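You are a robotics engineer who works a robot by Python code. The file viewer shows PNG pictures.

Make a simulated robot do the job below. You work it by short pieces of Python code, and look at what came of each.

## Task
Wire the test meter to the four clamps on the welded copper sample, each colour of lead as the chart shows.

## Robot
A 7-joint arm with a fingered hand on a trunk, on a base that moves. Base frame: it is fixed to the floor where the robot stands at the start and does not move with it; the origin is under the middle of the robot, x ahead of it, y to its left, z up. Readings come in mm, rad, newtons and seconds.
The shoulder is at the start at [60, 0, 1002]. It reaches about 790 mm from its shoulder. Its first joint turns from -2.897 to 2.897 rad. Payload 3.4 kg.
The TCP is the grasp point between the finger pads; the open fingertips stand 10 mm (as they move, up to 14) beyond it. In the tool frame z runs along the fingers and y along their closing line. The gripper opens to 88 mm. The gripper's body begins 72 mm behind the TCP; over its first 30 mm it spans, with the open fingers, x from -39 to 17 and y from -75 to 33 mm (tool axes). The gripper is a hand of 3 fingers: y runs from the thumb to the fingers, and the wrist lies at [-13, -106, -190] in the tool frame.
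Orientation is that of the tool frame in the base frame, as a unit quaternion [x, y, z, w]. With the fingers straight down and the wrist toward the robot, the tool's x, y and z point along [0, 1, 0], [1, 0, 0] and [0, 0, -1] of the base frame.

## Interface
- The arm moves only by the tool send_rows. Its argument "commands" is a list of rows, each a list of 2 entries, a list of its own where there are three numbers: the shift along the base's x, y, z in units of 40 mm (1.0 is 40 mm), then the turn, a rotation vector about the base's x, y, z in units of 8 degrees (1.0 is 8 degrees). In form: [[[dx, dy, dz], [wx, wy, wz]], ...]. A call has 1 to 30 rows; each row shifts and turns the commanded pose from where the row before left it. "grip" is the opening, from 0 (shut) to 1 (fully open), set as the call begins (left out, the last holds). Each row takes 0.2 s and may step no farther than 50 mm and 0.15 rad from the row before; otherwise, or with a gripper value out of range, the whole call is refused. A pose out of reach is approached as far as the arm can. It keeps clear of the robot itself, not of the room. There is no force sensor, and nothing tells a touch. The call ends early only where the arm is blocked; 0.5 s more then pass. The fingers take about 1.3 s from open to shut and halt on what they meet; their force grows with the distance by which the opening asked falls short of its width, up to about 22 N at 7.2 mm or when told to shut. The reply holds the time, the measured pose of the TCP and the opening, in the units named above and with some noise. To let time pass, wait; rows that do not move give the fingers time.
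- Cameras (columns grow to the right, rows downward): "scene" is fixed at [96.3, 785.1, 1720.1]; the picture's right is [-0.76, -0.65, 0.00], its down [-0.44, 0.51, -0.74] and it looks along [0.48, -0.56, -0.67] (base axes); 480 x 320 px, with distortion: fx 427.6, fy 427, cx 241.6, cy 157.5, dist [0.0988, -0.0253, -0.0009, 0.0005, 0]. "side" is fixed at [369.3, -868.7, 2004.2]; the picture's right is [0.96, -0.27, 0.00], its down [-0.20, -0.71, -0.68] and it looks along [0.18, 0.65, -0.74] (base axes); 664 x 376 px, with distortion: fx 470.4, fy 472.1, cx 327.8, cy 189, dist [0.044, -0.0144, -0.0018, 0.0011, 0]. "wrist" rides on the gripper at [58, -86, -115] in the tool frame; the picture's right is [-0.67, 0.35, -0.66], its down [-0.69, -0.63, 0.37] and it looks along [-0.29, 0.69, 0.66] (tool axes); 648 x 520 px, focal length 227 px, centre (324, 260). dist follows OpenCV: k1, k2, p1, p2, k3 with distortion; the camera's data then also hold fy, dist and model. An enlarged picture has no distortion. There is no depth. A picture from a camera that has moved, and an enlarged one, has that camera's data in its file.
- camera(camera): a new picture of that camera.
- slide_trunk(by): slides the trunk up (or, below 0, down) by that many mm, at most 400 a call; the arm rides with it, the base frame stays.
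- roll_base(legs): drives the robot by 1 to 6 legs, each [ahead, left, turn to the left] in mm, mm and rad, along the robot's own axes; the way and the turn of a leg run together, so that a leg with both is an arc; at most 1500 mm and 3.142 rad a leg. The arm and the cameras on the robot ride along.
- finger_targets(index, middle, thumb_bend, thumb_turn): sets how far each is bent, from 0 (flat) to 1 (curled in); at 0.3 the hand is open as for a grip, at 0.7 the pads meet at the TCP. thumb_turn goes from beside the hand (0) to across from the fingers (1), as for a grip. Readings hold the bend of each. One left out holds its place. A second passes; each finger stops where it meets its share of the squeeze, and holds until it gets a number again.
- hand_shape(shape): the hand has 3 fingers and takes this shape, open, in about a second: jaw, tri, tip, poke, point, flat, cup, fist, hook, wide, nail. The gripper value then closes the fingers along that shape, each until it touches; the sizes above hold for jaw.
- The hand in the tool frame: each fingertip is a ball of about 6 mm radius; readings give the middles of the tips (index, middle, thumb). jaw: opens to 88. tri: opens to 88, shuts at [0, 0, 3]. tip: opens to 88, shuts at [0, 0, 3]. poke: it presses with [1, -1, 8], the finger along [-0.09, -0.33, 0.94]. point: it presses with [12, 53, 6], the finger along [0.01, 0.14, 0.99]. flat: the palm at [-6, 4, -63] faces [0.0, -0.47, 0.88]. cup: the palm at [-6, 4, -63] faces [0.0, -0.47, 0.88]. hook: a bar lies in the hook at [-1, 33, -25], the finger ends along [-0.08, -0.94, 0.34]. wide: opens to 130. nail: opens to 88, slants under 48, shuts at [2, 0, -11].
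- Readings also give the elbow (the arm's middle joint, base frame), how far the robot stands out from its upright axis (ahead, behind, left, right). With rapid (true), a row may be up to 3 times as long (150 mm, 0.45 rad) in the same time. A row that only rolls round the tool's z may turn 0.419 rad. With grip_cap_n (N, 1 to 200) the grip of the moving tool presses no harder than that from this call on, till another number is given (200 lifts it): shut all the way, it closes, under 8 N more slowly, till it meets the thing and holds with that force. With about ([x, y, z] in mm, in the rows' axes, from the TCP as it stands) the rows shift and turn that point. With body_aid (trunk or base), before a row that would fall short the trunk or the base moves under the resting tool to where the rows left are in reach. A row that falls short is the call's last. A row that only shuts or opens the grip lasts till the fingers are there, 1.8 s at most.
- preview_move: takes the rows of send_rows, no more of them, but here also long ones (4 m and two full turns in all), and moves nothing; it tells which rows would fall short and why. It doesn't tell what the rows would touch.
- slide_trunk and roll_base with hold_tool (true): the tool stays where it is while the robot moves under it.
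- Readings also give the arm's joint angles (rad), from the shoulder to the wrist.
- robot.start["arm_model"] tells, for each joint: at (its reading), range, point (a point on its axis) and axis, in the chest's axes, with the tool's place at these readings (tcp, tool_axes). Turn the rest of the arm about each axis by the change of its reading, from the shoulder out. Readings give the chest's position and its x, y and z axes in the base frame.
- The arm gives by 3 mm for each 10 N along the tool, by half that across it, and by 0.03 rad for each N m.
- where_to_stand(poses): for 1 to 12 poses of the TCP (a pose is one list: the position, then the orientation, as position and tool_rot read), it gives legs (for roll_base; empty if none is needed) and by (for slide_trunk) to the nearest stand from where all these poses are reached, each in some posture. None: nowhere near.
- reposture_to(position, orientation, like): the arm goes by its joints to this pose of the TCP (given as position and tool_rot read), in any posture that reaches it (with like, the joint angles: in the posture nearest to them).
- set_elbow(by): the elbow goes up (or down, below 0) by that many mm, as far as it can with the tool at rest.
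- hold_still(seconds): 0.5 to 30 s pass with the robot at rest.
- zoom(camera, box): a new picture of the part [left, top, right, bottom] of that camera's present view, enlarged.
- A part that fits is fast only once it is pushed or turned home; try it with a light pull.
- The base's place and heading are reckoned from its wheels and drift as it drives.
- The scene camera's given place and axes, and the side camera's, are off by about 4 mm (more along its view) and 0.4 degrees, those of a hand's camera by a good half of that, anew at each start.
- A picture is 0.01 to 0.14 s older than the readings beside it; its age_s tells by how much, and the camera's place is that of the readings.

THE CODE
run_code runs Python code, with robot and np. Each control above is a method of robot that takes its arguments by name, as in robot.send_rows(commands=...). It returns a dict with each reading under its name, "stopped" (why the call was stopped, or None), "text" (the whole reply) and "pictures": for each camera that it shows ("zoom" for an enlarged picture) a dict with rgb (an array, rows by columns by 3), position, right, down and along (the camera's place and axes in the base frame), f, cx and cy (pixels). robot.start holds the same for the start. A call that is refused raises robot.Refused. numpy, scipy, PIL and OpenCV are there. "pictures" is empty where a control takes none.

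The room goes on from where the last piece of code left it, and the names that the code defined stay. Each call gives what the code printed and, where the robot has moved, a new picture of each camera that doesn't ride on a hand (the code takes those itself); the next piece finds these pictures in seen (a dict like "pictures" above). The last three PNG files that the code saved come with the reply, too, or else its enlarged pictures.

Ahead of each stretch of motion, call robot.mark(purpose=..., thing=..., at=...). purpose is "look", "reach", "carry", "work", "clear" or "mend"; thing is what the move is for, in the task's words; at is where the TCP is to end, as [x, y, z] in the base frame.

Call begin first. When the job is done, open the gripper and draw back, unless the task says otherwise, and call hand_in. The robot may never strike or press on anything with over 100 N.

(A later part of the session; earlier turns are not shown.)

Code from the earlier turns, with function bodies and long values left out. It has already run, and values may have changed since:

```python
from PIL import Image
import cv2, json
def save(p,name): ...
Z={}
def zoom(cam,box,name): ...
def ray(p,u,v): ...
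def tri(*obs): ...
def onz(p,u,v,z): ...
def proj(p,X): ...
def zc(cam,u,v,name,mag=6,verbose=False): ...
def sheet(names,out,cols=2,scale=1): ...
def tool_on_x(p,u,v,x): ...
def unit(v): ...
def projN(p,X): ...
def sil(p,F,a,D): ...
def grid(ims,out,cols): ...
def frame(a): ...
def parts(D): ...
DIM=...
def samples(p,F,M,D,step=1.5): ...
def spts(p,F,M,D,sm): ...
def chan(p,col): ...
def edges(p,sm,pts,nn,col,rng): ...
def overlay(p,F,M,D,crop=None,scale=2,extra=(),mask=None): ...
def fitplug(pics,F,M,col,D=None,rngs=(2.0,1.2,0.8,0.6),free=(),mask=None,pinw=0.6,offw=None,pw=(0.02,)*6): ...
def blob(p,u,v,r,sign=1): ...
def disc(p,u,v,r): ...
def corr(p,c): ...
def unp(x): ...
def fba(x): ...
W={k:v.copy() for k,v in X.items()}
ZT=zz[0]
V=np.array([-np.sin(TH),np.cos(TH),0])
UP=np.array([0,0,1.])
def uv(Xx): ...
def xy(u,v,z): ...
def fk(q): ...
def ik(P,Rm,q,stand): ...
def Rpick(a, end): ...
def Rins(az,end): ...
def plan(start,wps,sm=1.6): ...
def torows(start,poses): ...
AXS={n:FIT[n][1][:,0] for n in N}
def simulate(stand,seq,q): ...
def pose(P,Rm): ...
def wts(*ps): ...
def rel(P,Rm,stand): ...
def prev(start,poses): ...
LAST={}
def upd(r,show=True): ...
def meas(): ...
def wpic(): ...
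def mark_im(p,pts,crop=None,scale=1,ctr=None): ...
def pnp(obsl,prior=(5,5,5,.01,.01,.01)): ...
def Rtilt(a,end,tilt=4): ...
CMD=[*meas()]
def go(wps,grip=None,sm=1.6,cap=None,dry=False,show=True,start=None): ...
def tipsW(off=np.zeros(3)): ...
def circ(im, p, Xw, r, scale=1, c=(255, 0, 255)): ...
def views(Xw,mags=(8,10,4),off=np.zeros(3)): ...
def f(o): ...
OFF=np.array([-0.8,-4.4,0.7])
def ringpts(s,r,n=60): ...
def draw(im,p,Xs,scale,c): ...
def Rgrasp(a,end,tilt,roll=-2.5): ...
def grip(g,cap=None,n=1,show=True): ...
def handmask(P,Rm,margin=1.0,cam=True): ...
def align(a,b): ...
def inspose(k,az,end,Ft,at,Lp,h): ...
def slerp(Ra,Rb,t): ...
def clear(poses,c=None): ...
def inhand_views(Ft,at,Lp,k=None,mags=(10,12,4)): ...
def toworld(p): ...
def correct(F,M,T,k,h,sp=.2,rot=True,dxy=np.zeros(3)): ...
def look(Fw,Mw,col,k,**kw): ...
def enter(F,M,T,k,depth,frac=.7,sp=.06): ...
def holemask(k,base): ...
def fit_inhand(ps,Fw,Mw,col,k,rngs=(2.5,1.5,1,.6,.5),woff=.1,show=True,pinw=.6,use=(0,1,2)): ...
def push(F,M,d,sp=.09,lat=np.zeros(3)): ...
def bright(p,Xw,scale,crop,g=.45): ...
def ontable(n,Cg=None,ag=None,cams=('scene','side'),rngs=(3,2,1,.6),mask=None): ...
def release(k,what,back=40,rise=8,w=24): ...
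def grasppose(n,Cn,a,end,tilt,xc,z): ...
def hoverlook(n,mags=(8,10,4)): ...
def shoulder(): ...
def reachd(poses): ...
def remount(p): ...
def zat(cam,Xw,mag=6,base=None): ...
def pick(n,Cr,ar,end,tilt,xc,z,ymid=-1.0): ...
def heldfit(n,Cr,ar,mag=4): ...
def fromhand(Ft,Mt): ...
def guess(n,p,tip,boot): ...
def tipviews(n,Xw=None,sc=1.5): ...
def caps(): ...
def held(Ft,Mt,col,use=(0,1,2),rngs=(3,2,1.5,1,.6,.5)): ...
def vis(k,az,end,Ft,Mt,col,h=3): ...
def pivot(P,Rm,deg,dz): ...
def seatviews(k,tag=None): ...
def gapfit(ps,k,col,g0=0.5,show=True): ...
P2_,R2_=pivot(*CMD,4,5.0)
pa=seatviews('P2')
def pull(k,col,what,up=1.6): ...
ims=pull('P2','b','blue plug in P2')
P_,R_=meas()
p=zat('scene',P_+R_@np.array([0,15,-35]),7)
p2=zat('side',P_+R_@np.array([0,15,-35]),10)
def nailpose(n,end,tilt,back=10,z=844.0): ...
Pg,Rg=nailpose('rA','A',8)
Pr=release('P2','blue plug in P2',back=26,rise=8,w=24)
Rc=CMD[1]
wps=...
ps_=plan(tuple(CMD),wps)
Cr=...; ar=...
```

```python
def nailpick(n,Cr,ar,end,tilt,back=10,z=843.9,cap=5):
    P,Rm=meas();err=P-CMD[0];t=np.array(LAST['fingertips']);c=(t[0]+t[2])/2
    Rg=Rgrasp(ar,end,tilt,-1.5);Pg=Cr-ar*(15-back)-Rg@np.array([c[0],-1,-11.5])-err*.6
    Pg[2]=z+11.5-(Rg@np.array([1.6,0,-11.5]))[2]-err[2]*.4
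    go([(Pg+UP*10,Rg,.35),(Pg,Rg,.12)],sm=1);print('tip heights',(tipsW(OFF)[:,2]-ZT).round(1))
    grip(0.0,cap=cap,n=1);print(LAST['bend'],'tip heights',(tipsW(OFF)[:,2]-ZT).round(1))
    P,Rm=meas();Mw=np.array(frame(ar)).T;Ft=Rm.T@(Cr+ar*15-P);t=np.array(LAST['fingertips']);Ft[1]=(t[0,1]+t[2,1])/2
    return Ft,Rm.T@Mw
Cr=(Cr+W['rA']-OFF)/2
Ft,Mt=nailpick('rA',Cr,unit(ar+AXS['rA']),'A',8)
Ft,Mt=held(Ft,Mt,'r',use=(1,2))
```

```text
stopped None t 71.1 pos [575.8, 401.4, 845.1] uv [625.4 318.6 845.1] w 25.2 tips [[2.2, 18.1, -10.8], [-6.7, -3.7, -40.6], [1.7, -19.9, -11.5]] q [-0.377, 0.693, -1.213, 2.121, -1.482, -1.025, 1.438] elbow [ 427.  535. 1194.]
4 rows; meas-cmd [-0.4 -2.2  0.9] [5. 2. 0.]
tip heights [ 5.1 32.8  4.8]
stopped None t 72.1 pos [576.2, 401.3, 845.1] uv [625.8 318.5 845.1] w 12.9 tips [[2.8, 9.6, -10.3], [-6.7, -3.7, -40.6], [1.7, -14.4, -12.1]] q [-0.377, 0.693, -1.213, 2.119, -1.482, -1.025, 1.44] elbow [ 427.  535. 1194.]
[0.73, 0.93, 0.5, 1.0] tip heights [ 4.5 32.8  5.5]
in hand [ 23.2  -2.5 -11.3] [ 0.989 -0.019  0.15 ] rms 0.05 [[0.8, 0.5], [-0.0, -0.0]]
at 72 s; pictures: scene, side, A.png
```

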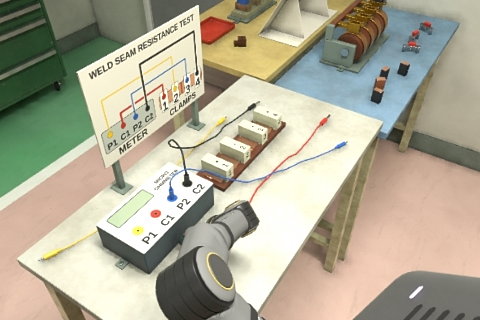

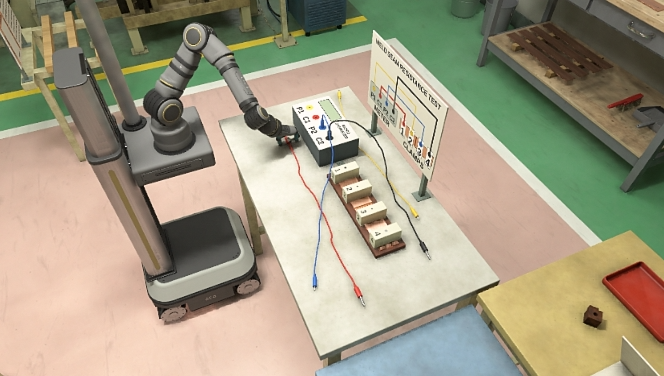

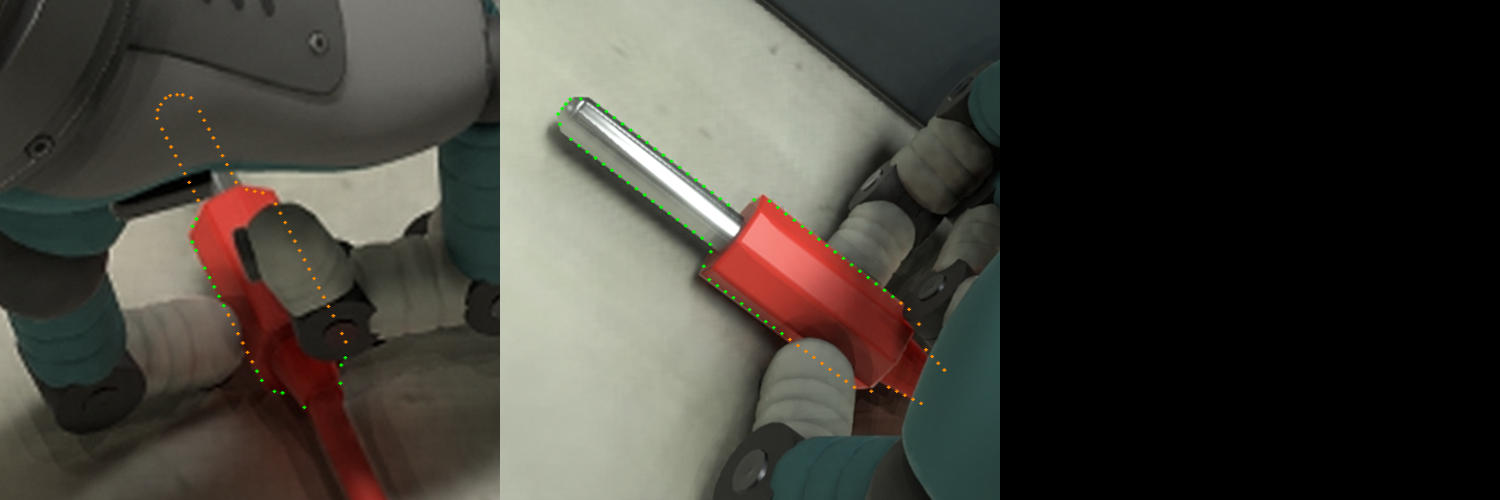

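```python
def withplug(Ft,Mt,col):
    D=DIM['thick' if col in 'rk' else 'thin'];return np.vstack([caps(),[58,-93,-122,22]]+[[*(Ft+Mt[:,0]*t),3 if t>0 else 7] for t in(D['Lp']-3,D['Lp']/2,0,-15)])
at=unit(Mt[:,0]+[0,0,-.06])
for az in(-50,-60,-70): print(az,vis('C1',az,'A',Ft,align(Mt[:,0],at)@Mt,'r'))
Pi,Ri=inspose('C1',-58,'A',Ft,at,29,11)
robot.mark(purpose='carry',thing="red lead's plug to socket C1",at=list(map(float,Pi-UP*40)))
Pg,Rg=CMD
wps=[(Pg+UP*24,Rg,.2),(Pg+xy(-3,0,105),slerp(Rg,Ri,.12),.7),(xy(665,318,1025),slerp(Rg,Ri,.6),.9),(Pi+xy(-10,0,30),Ri,.9),(Pi,Ri,.35)]
ps_=plan(tuple(CMD),wps);print(reachd(ps_),clear(ps_,withplug(Ft,Mt,'r')))
if go(wps,cap=10):
    print(LAST['bend'])
    F,M,T=look(*fromhand(Ft,align(Mt[:,0],at)@Mt),'r','C1',rngs=(4,3,2,1.5,1,.6,.5))
```

```text
-50 000000 111101 111111
-60 000100 111111 111111
-70 000110 111111 111111
[339. 340. 341. 340. 337. 336. 334. 329. 325. 320. 316. 311. 307. 304.
 302. 301. 302. 305. 310. 313. 315. 316.] {'meter': [6, 6, 6, 7, 12, 29, 39, 44, 52, 55, 56, 57, 59, 55, 49, 46, 44, 42, 38, 27, 15, 11], 'table': [0, 7, 16, 33, 61, 88, 103, 108, 114, 119, 125, 131, 137, 136, 133, 130, 128, 116, 105, 92, 79, 75]}
stopped None t 77.0 pos [694.6, 404.2, 998.1] uv [743.5 305.1 998.1] w 8.7 tips [[3.0, 8.9, -11.6], [-7.7, -2.1, -49.3], [1.8, -13.3, -12.3]] q [-0.97, 1.408, -1.592, 2.222, -0.157, -0.878, 0.019] elbow [ 422.  691. 1045.]
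22 rows; meas-cmd [ 0.7 -2.5  0.8] [ 2.  4. -2.]
[0.74, 1.0, 0.5, 1.0]
tip-hole uv [-8.16  0.36 12.27] face [-3.02 -0.98 40.78] lean deg u,v [-10.1   2.6] rms 0.07 off [ 1.6 -2.4] in tool [ 23.5  -4.6 -14.3] [ 0.989 -0.144 -0.039]
at 77 s; pictures: scene, side, A.png
```

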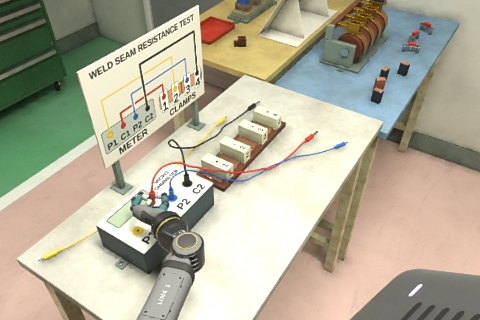

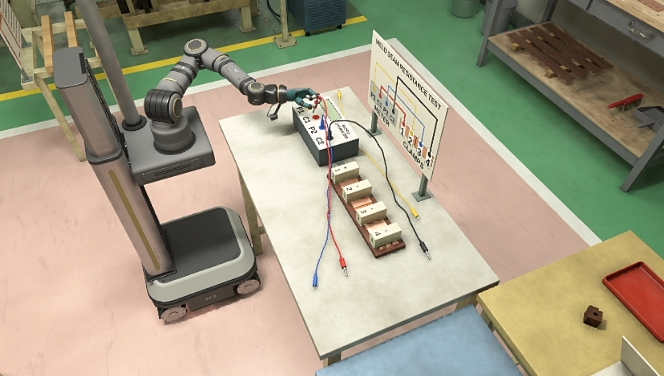

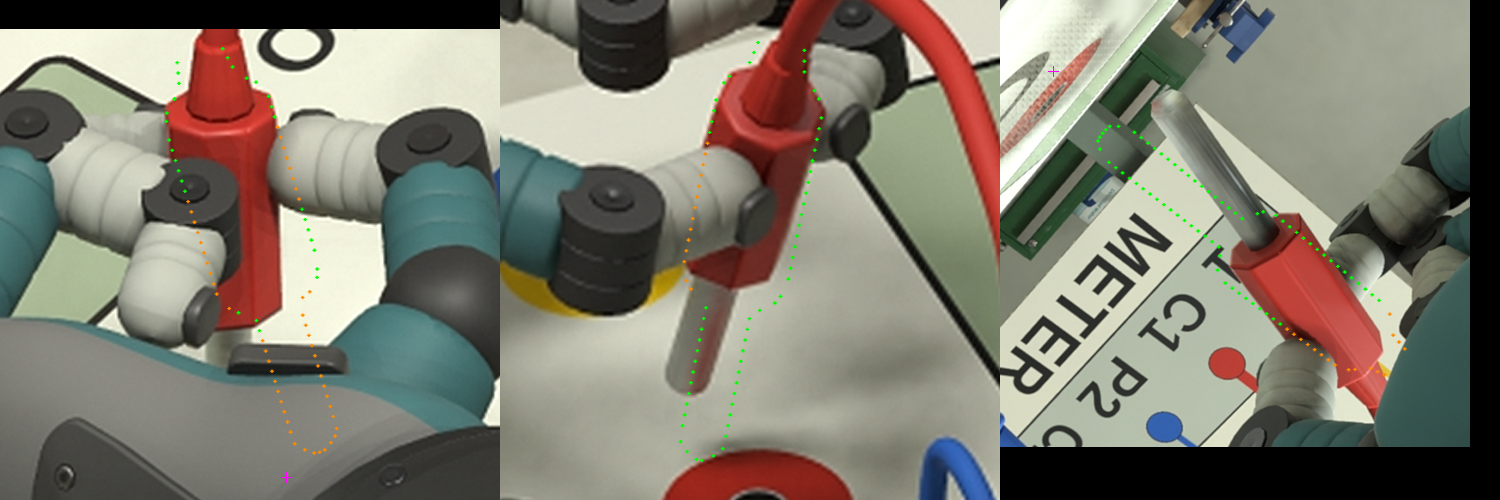

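```python
def multifit(ps,Ft,Mt,col,k,angs=range(-40,21,8),angz=(-6,0,6),use=(0,1,2)):
    P,Rm=meas();t=np.array(LAST['fingertips']);c=(t[0]+t[2])/2;mk=holemask(k,handmask(P+OFF,Rm));res=[]
    D=DIM['thick' if col in 'rk' else 'thin'];s=np.sign(Mt[0,0]);L=(Ft-c)@Mt[:,0];c=c+[0,0,-1]
    for ay in angs:
        for az_ in angz:
            a=unit([s*np.cos(np.radians(ay)),np.sin(np.radians(az_)),np.sin(np.radians(ay))]);M_=Rm@align(Mt[:,0],a)@Mt;F_=P+OFF+Rm@(c+a*L)
            sc_=0
            for i in use:
                p=ps[i];sm,pts,nn,ppm=samples(p,F_,M_,D);e,w_=edges(p,sm,pts,nn,col,1.8*ppm)
                pr=parts(D);Xs=F_+np.array([pr[k_][i_]*(1-t_)+pr[k_][j_]*t_ for k_,i_,j_,t_ in sm])@M_.T
                sc_+=(w_*mk(p,Xs)*np.array([x[0]!='pin' for x in sm])).sum()
            res.append((sc_,ay,az_,F_,M_))
    res.sort(key=lambda x:-x[0]);print([(round(x[0]),x[1],x[2]) for x in res[:4]])
    return fit_inhand(ps,res[0][3],res[0][4],col,k,rngs=(2.5,2,1.5,1,.6,.5),use=use)
F,M,T=multifit(Z['ps'],Ft,Mt,'r','C1')
```

```text
[(77, -16, 0), (70, -24, 0), (69, -8, 6), (66, -16, 6)]
tip-hole uv [-5.09 13.14 13.51] face [-1.52  5.17 41.17] lean deg u,v [-7.1 15.7] rms 0.07 off [0.6 1.5] in tool [ 23.7  -0.  -18.8] [ 0.978  0.023 -0.207]
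at 77 s; pictures: A.png
```

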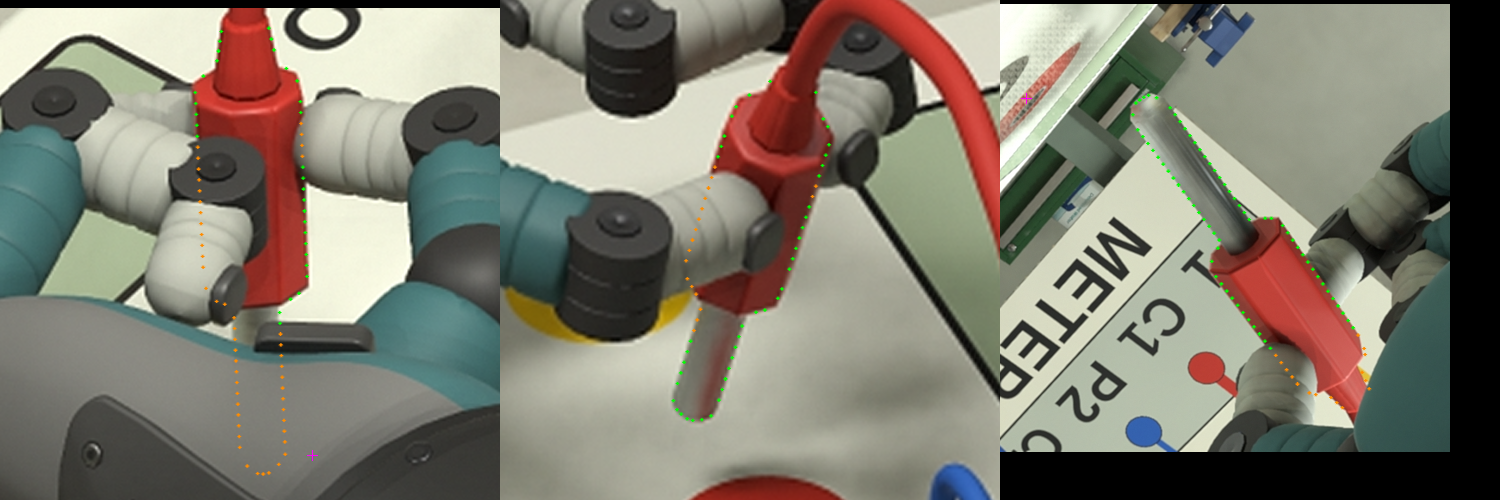

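```python
def correct(F,M,T,k,h,sp=.3,cap=None,dxy=np.zeros(3),frac=1.0):
    P,Rm=meas(); dR=slerp(np.eye(3),align(M[:,0],-UP),frac); tgt=W[k]+UP*h+dxy
    dP=(tgt+dR@(P+OFF-T))-(P+OFF); Pn,Rn=CMD[0]+dP,dR@CMD[1]
    print('clear',clear([(Pn,Rn)]))
    go([(Pn+UP*2,Rn,sp),(Pn,Rn,.12)],sm=1,cap=cap)
    P2,R2=meas(); dR2=R2@Rm.T
    return P2+OFF+dR2@(F-P-OFF),dR2@M
Fw,Mw=correct(F,M,T,'C1',4,sp=.4,cap=16)
F,M,T=look(Fw,Mw,'r','C1',use=(0,1),rngs=(3,2,1.5,1,.6,.5))
```

```text
clear {}
stopped None t 79.6 pos [694.0, 406.9, 994.2] uv [743.2 307.9 994.2] w 7.2 tips [[3.9, 8.0, -10.2], [-7.5, -2.2, -50.1], [2.0, -13.0, -11.4]] q [-0.984, 1.721, -1.508, 2.227, 0.321, -0.892, -0.213] elbow [423. 693. 964.]
8 rows; meas-cmd [ 1.9 -1.2 -0.2] [ 3.  1. -1.]
tip-hole uv [-3.29  2.33  4.64] face [-1.1   1.7  33.55] lean deg u,v [-4.3  1.2] rms 0.09 off [-0.  0.] in tool [ 21.8  -1.8 -20.3] [ 0.964 -0.032 -0.265]
at 80 s; pictures: scene, side, A.png
```

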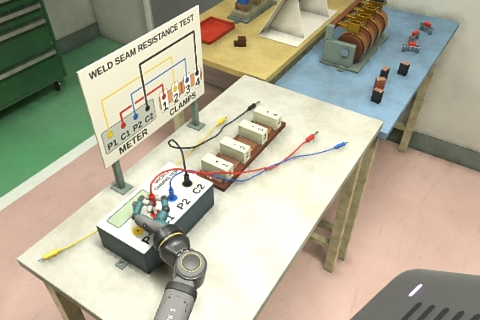

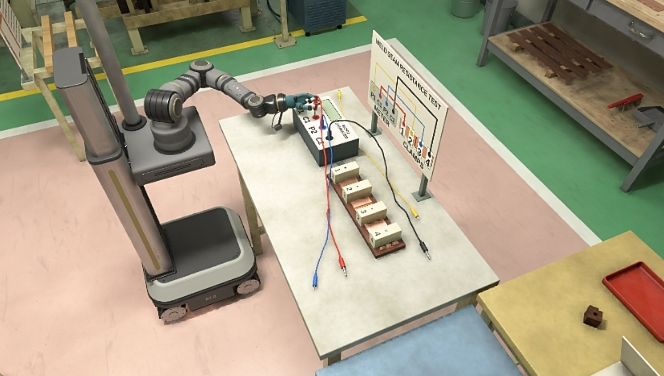

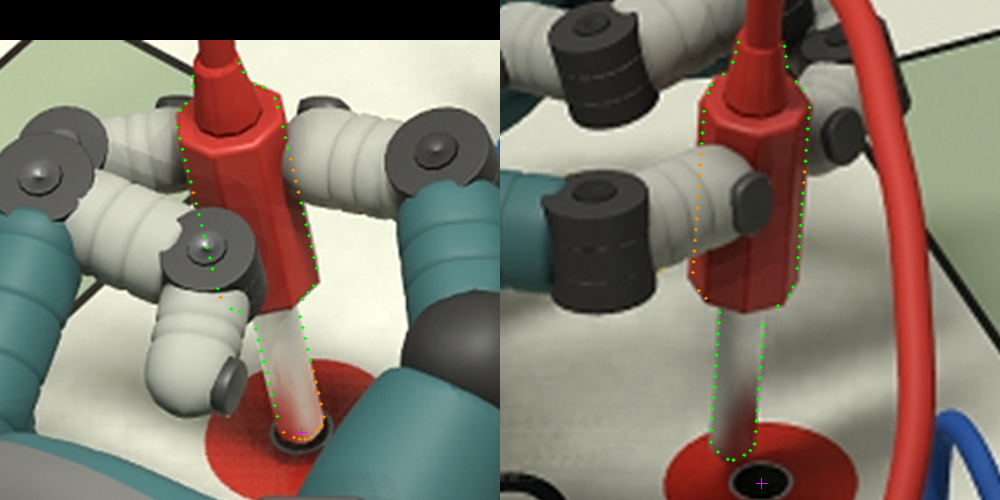

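```python
def nudge(F,M,T,k,h,frac=.5,sp=.12):
    P,Rm=meas(); dR=slerp(np.eye(3),align(M[:,0],-UP),frac); tgt=W[k]+UP*h
    dP=(tgt+dR@(P+OFF-T))-(P+OFF); go([(CMD[0]+dP,dR@CMD[1],sp)],sm=.8)
    P2,R2=meas(); dR2=R2@Rm.T
    return P2+OFF+dR2@(F-P-OFF),dR2@M
Fw,Mw=nudge(F,M,T,'C1',2.2)
F,M,T=look(Fw,Mw,'r','C1',use=(0,1))
```

```text
stopped None t 81.1 pos [695.3, 404.7, 992.4] uv [744.2 305.5 992.4] w 7.2 tips [[3.9, 8.0, -10.2], [-7.5, -2.2, -50.1], [2.0, -13.0, -11.4]] q [-0.972, 1.759, -1.487, 2.21, 0.414, -0.89, -0.239] elbow [421. 690. 953.]
4 rows; meas-cmd [ 1.8 -1.9 -0.1] [3. 0. 0.]
tip-hole uv [-0.35 -1.45  1.96] face [ 0.73 -1.72 30.93] lean deg u,v [-2.1  0.5] rms 0.09 off [ 0. -0.] in tool [ 22.2  -2.3 -19.8] [ 0.964 -0.033 -0.264]
at 81 s; pictures: scene, side, A.png
```

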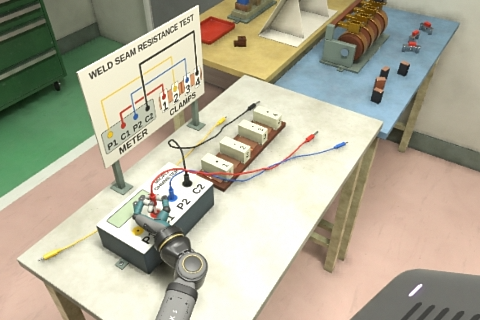

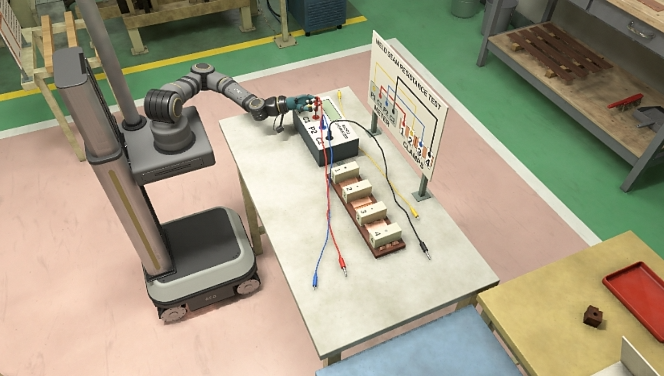

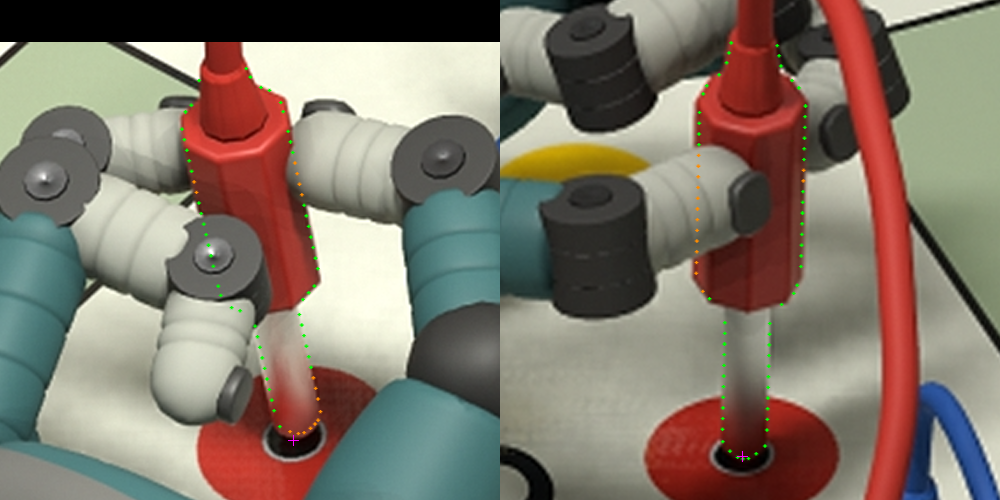

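```python
robot.mark(purpose='work',thing="press red plug into C1",at=list(map(float,CMD[0]-UP*31)))
Fw,Mw=enter(F,M,T+xy(0,.3,0),'C1',6,frac=0.3)
F,M,T=look(Fw,Mw,'r','C1',use=(0,1))
```

```text
stopped None t 82.8 pos [693.8, 407.1, 988.7] uv [743.1 308.1 988.7] w 7.0 tips [[3.1, 8.0, -10.2], [-7.5, -2.2, -50.1], [2.0, -13.0, -11.4]] q [-0.981, 1.777, -1.471, 2.203, 0.464, -0.881, -0.258] elbow [421. 691. 947.]
5 rows; meas-cmd [ 0.7 -0.7  4. ] [ 5. -6. -1.]
tip-hole uv [3.73 2.13 0.87] face [ 2.14  1.08 29.81] lean deg u,v [3.1 2.1] rms 0.08 off [ 0. -0.] in tool [ 19.8  -0.4 -18.3] [ 0.967  0.045 -0.249]
at 83 s; pictures: scene, side, A.png
```

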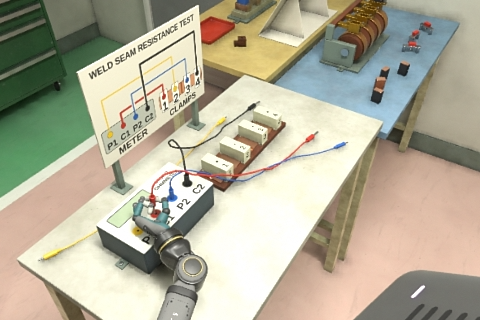

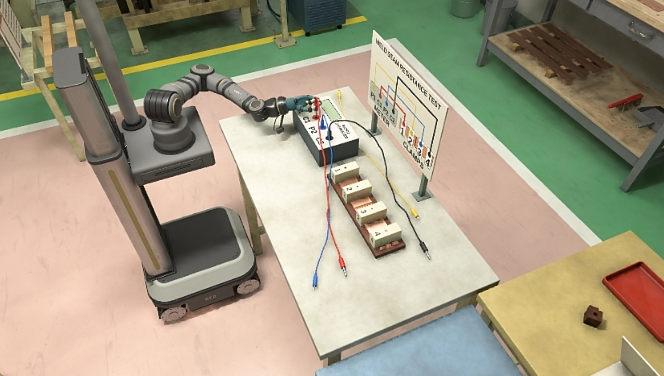

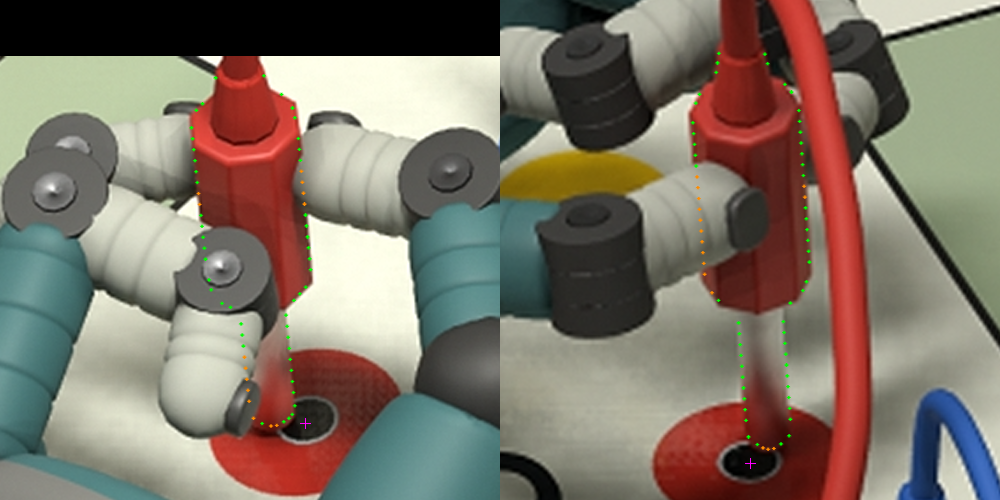

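```python
robot.mark(purpose='mend',thing="red pin stood beside C1: lift and align",at=list(map(float,CMD[0]+UP*7)))
Fw,Mw=push(F,M,-7.2,sp=.08)
F,M,T=look(Fw,Mw,'r','C1',use=(0,1),rngs=(3,2,1.5,1,.6,.5))
```

```text
stopped None t 83.7 pos [695.0, 406.6, 992.9] uv [744.2 307.4 992.9] w 7.3 tips [[3.5, 7.8, -9.2], [-7.5, -2.2, -50.1], [3.8, -12.0, -12.8]] q [-0.981, 1.766, -1.48, 2.208, 0.44, -0.883, -0.251] elbow [423. 692. 948.]
3 rows; meas-cmd [ 1.9 -1.2  1. ] [ 3.  1. -1.]
tip-hole uv [5.77 5.08 1.42] face [ 3.4   2.45 30.2 ] lean deg u,v [4.7 5.2] rms 0.06 off [-0.  0.] in tool [ 23.2   0.9 -20.7] [ 0.956  0.103 -0.276]
at 84 s; pictures: scene, side, A.png
```

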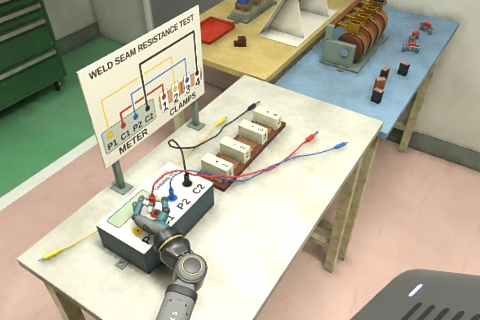

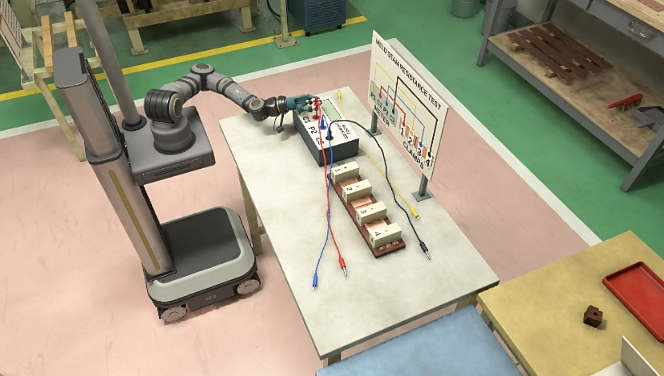

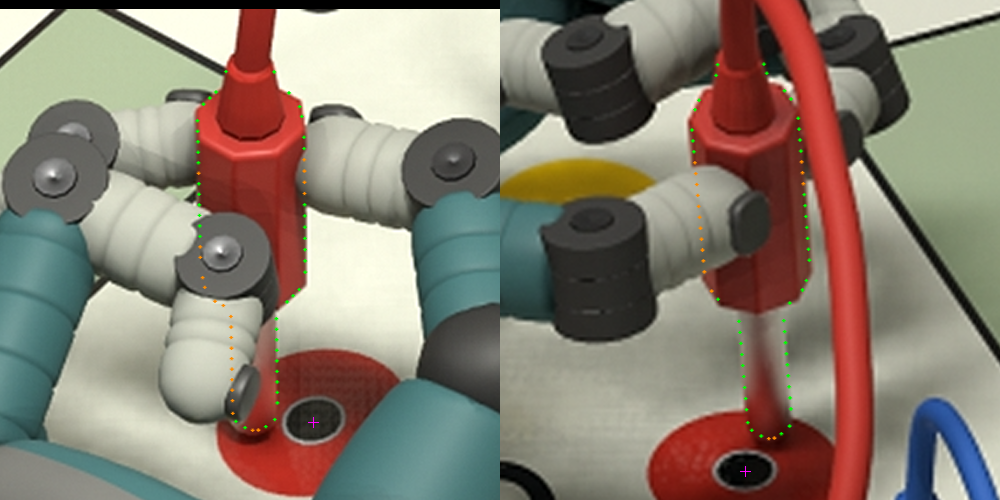

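```python
Fw,Mw=nudge(F,M,T,'C1',2.3,frac=.9,sp=.2)
F,M,T=look(Fw,Mw,'r','C1',use=(0,1))
```

```text
stopped None t 86.7 pos [692.6, 406.0, 993.2] uv [741.7 307.2 993.2] w 0.0 tips [[4.5, 0.9, -10.7], [-7.5, -2.2, -50.1], [4.6, -7.0, -12.0]] q [-0.977, 1.78, -1.508, 2.229, 0.349, -0.909, -0.272] elbow [423. 692. 947.]
5 rows; meas-cmd [ 1.  -1.2 -0.2] [ 2.  3. -1.]
tip-hole uv [-0.69  1.21 -2.54] face [-1.4   0.86 26.45] lean deg u,v [1.4 0.7] rms 0.05 off [ 0. -0.] in tool [ 26.4   1.5 -22.7] [ 0.955  0.121 -0.27 ]
at 87 s; pictures: scene, side, A.png
```

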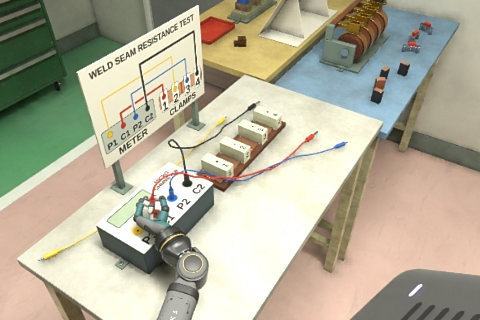

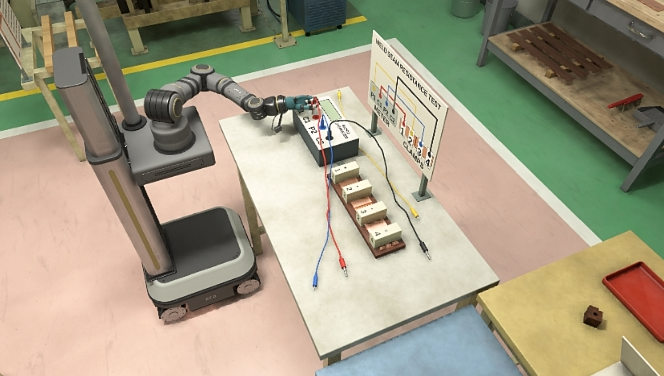

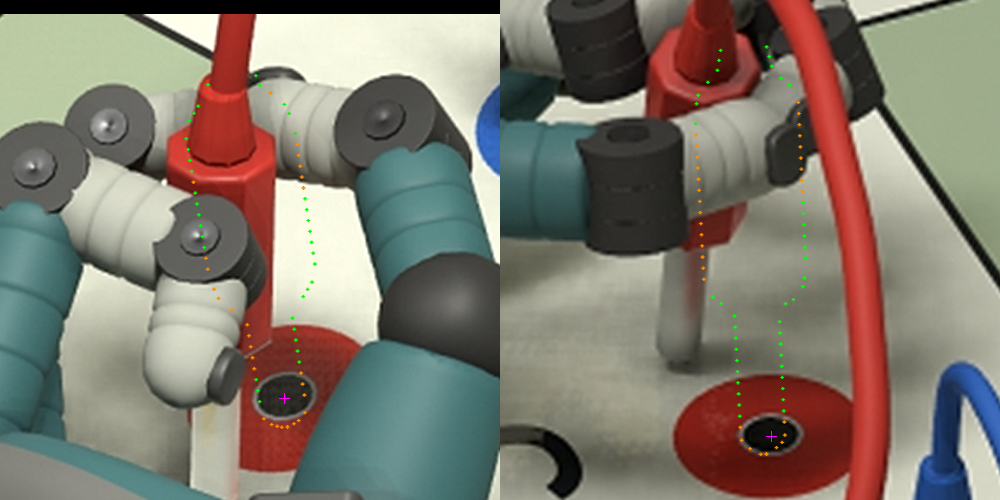

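```python
pa=zat('scene',xy(700,240,950),3.2);pb=zat('side',xy(700,220,950),4.5);pc=zat('wrist',W['C1']+UP*45-OFF,2.5)
grid([cv2.resize(pa['rgb'],None,fx=1.6,fy=1.6,interpolation=cv2.INTER_CUBIC),cv2.resize(pb['rgb'],None,fx=1.36,fy=1.36,interpolation=cv2.INTER_CUBIC)[:,150:750],pc['rgb']],'A.png',3)
print(LAST['bend'])
```

```text
[0.77, 1.0, 0.53, 1.0]
at 87 s; pictures: none, as the robot has not moved
```

View /workdir/runs/start0/A.png

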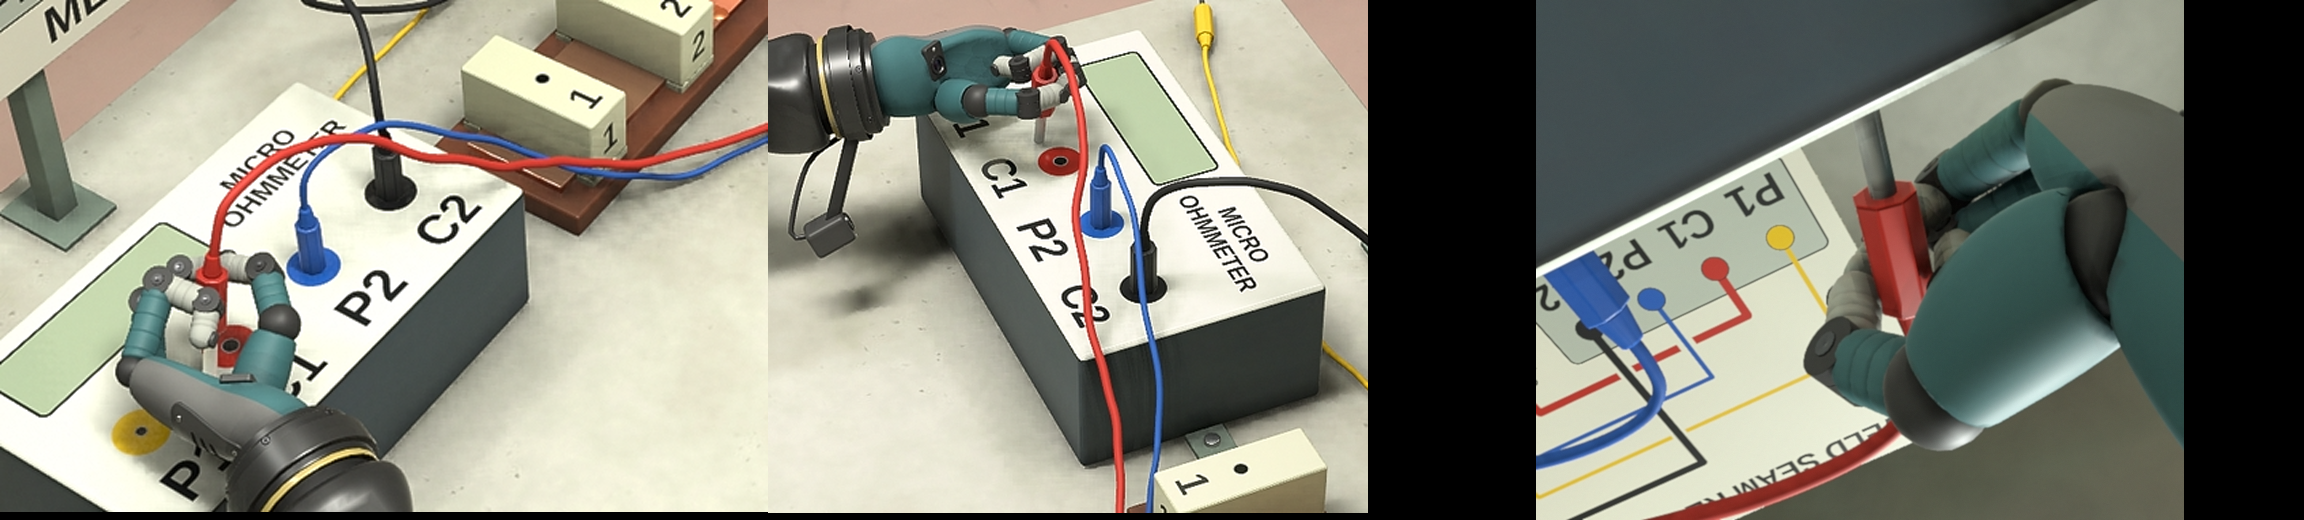

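```python
Rc=CMD[1].copy();Rl=Rins(-50,'A')
robot.mark(purpose='mend',thing="red plug back to the table for a new grip",at=list(map(float,xy(600,240,872))))
wps=[(xy(700,322,1000),slerp(Rc,Rl,.6),.3),(xy(640,330,1005),Rl,.35)]
ps_=plan(tuple(CMD),wps);print(reachd(ps_),clear(ps_))
if go(wps):
    pa=zat('scene',xy(640,300,930),3.5);pb=zat('side',xy(640,300,930),5);pc=wpic()
    grid([cv2.resize(pa['rgb'],None,fx=1.5,fy=1.5,interpolation=cv2.INTER_CUBIC),cv2.resize(pb['rgb'],None,fx=1.36,fy=1.36,interpolation=cv2.INTER_CUBIC)[:,100:800],pc['rgb']],'A.png',3)
```

```text
[313. 304. 294. 284. 275. 264. 251. 237. 223. 212. 209.] {'meter': 21}
11 rows; would fall short: row 9, 10, 11 (row 9: joint 4 at its end (1 is at the shoulder); short by 9.0 mm and 0.017 rad; the last pose is in reach with the trunk moved by -100.0 mm; with body_aid the robot looks for a place from which the rows are in reach)
fingertips at the last pose, as now bent (base frame): [[582.0, 421.0, 1001.0], [551.0, 445.0, 1012.0], [576.0, 416.0, 1001.0]]
at 87 s; pictures: scene, side
```

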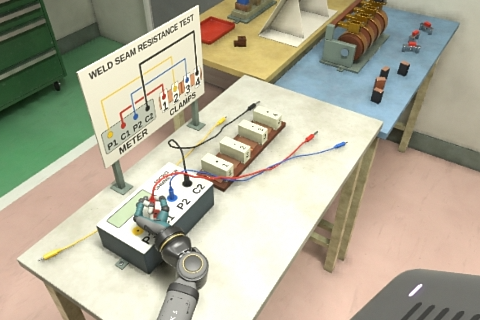

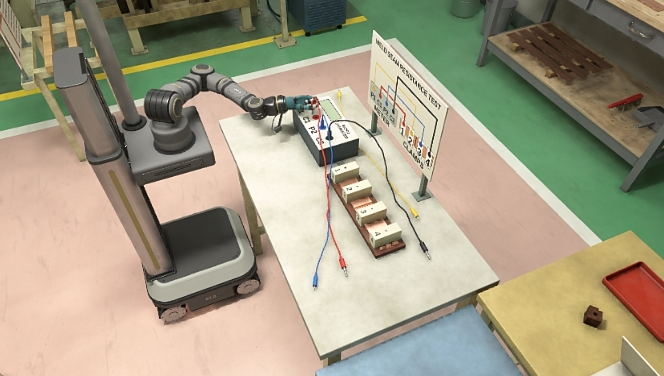

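```python
Rd=Rgrasp(V,'A',4,0)
wps=[(xy(695,320,1000),slerp(Rc,Rd,.2),.5),(xy(630,325,995),slerp(Rc,Rd,.55),.55)]
ps_=plan(tuple(CMD),wps);print(reachd(ps_),clear(ps_))
def wide(Xw,m=(3.5,5)):
    pa=zat('scene',Xw,m[0]);pb=zat('side',Xw,m[1]);pc=wpic()
    grid([cv2.resize(pa['rgb'],None,fx=1.5,fy=1.5,interpolation=cv2.INTER_CUBIC),cv2.resize(pb['rgb'],None,fx=1.36,fy=1.36,interpolation=cv2.INTER_CUBIC)[:,100:800],pc['rgb']],'A.png',3);return pa,pb,remount(pc)
if go(wps): pp=wide(xy(630,300,930))
```

```text
[313. 306. 298. 290. 284. 278. 273. 270. 267. 266. 265. 265. 265. 267.
 268. 270. 273. 273.] {'meter': 22}
stopped None t 90.8 pos [579.8, 406.4, 995.3] uv [630.1 323.  995.3] w 0.0 tips [[4.5, 0.9, -10.7], [-7.5, -2.2, -50.1], [4.5, -5.9, -11.5]] q [-1.595, 0.565, -2.129, 2.393, -1.349, -0.365, 0.73] elbow [ 277.  625. 1233.]
18 rows; meas-cmd [ 0.3 -1.9  0.3] [ 4.  1. -6.]
at 91 s; pictures: scene, side
```

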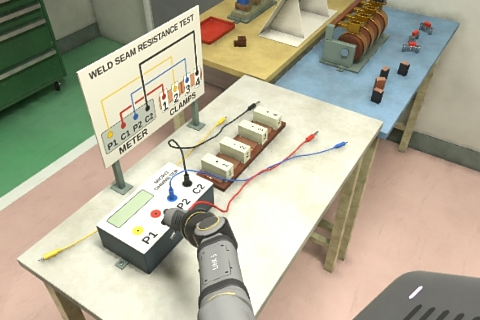

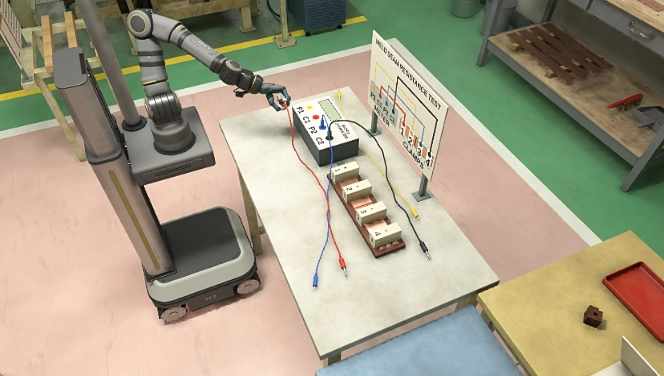

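View /workdir/runs/start0/A.png

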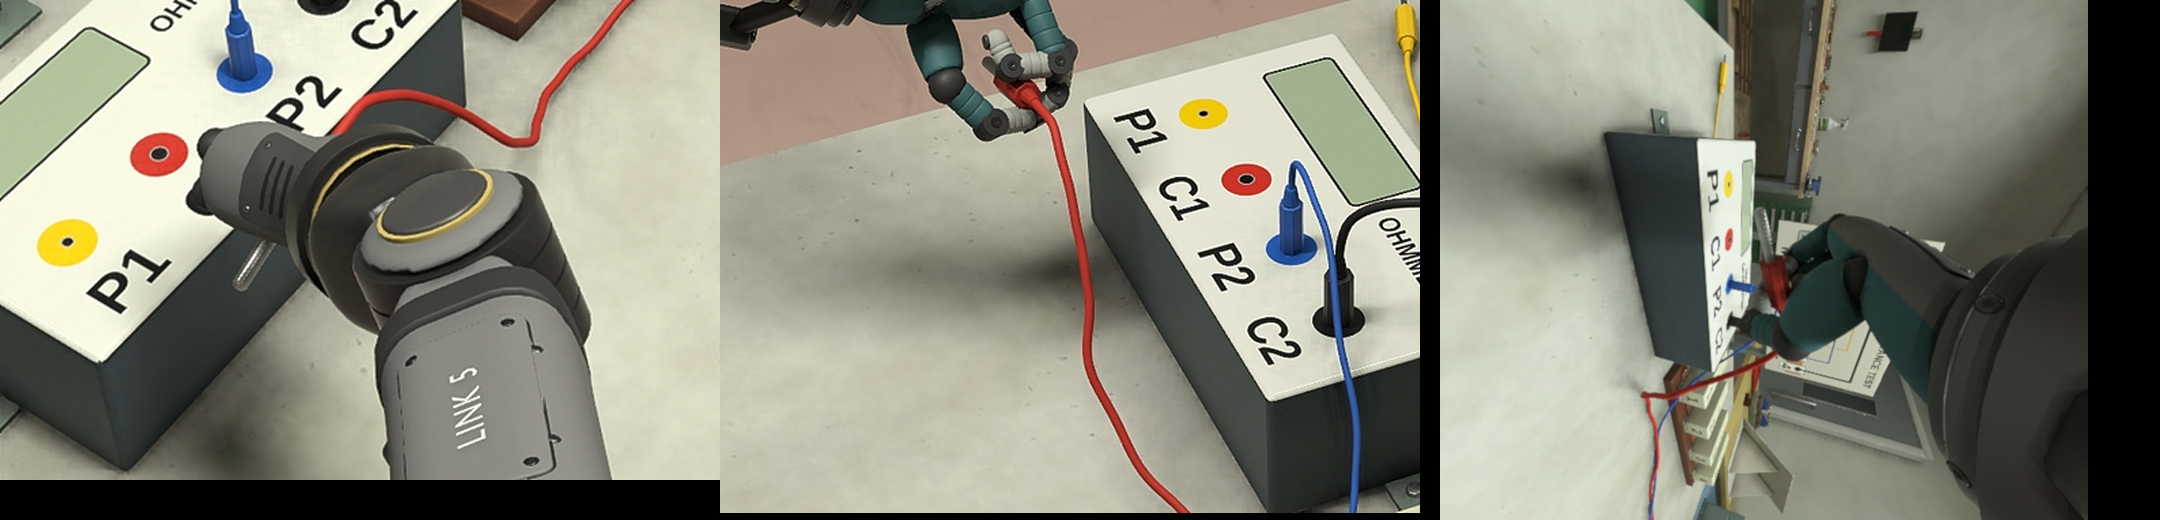

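```python
def grid(ims,out,cols):
    h=max(i.shape[0] for i in ims);w=max(i.shape[1] for i in ims);rows=(len(ims)+cols-1)//cols
    Sx=np.zeros((rows*h,cols*w,3),np.uint8)
    for k,i in enumerate(ims): Sx[(k//cols)*h:(k//cols)*h+i.shape[0],(k%cols)*w:(k%cols)*w+i.shape[1]]=i
    if Sx.shape[1]>1900: Sx=cv2.resize(Sx,None,fx=1900/Sx.shape[1],fy=1900/Sx.shape[1],interpolation=cv2.INTER_AREA)
    Image.fromarray(Sx).save(out)
wps=[(xy(608,322,925),slerp(CMD[1],Rd,.85),.6),(xy(605,320,880),Rd,.5),(xy(605,320,851),Rd,.25)]
ps_=plan(tuple(CMD),wps);print(reachd(ps_),clear(ps_))
if go(wps): pp=wide(xy(605,320,865),(7,10))
```

```text
[275. 279. 285. 290. 295. 301. 306. 312. 317. 323. 326. 327. 328. 326.
 324. 324.] {'table': [137, 131, 125, 119, 112, 106, 100, 93, 87, 79, 65, 44, 28, 17, 8, 4]}
stopped None t 94.4 pos [556.7, 398.9, 852.0] uv [606.1 318.8 852. ] w 0.0 tips [[4.5, 0.9, -10.7], [-7.5, -2.2, -50.1], [4.5, -5.9, -11.5]] q [-0.297, 0.429, -1.077, 2.182, -1.705, -0.794, 1.396] elbow [ 378.  504. 1230.]
16 rows; meas-cmd [ 1.3 -1.   1. ] [-0.  2. -2.]
at 94 s; pictures: scene, side, A.png
```

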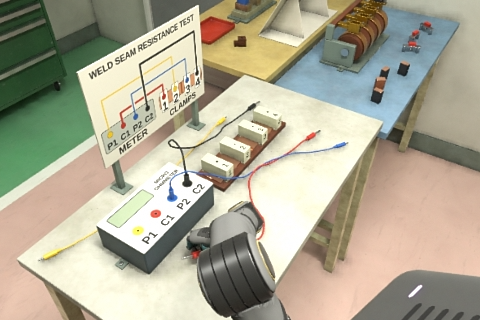

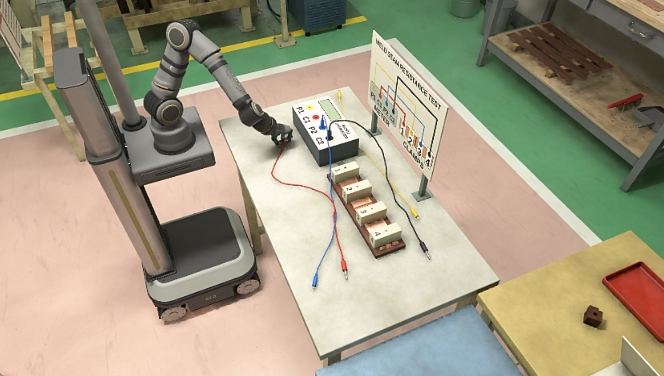

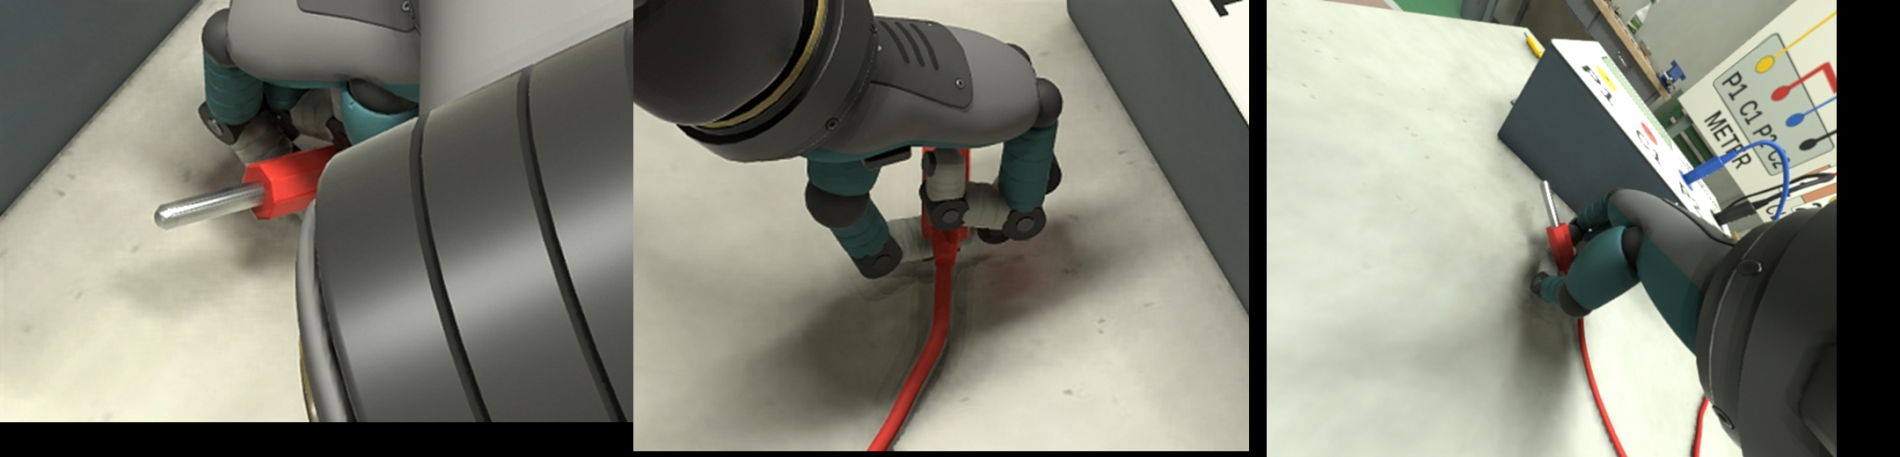

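```python
grip(36/88,cap=200)
pp=wide(xy(608,320,860),(7,10))
```

```text
stopped None t 95.3 pos [556.7, 398.6, 852.2] uv [606.1 318.5 852.2] w 36.7 tips [[1.1, 24.0, -9.3], [-7.1, -2.8, -40.5], [-0.7, -25.6, -11.2]] q [-0.297, 0.429, -1.077, 2.182, -1.703, -0.792, 1.395] elbow [ 378.  504. 1230.]
at 96 s; pictures: scene, side, A.png
```

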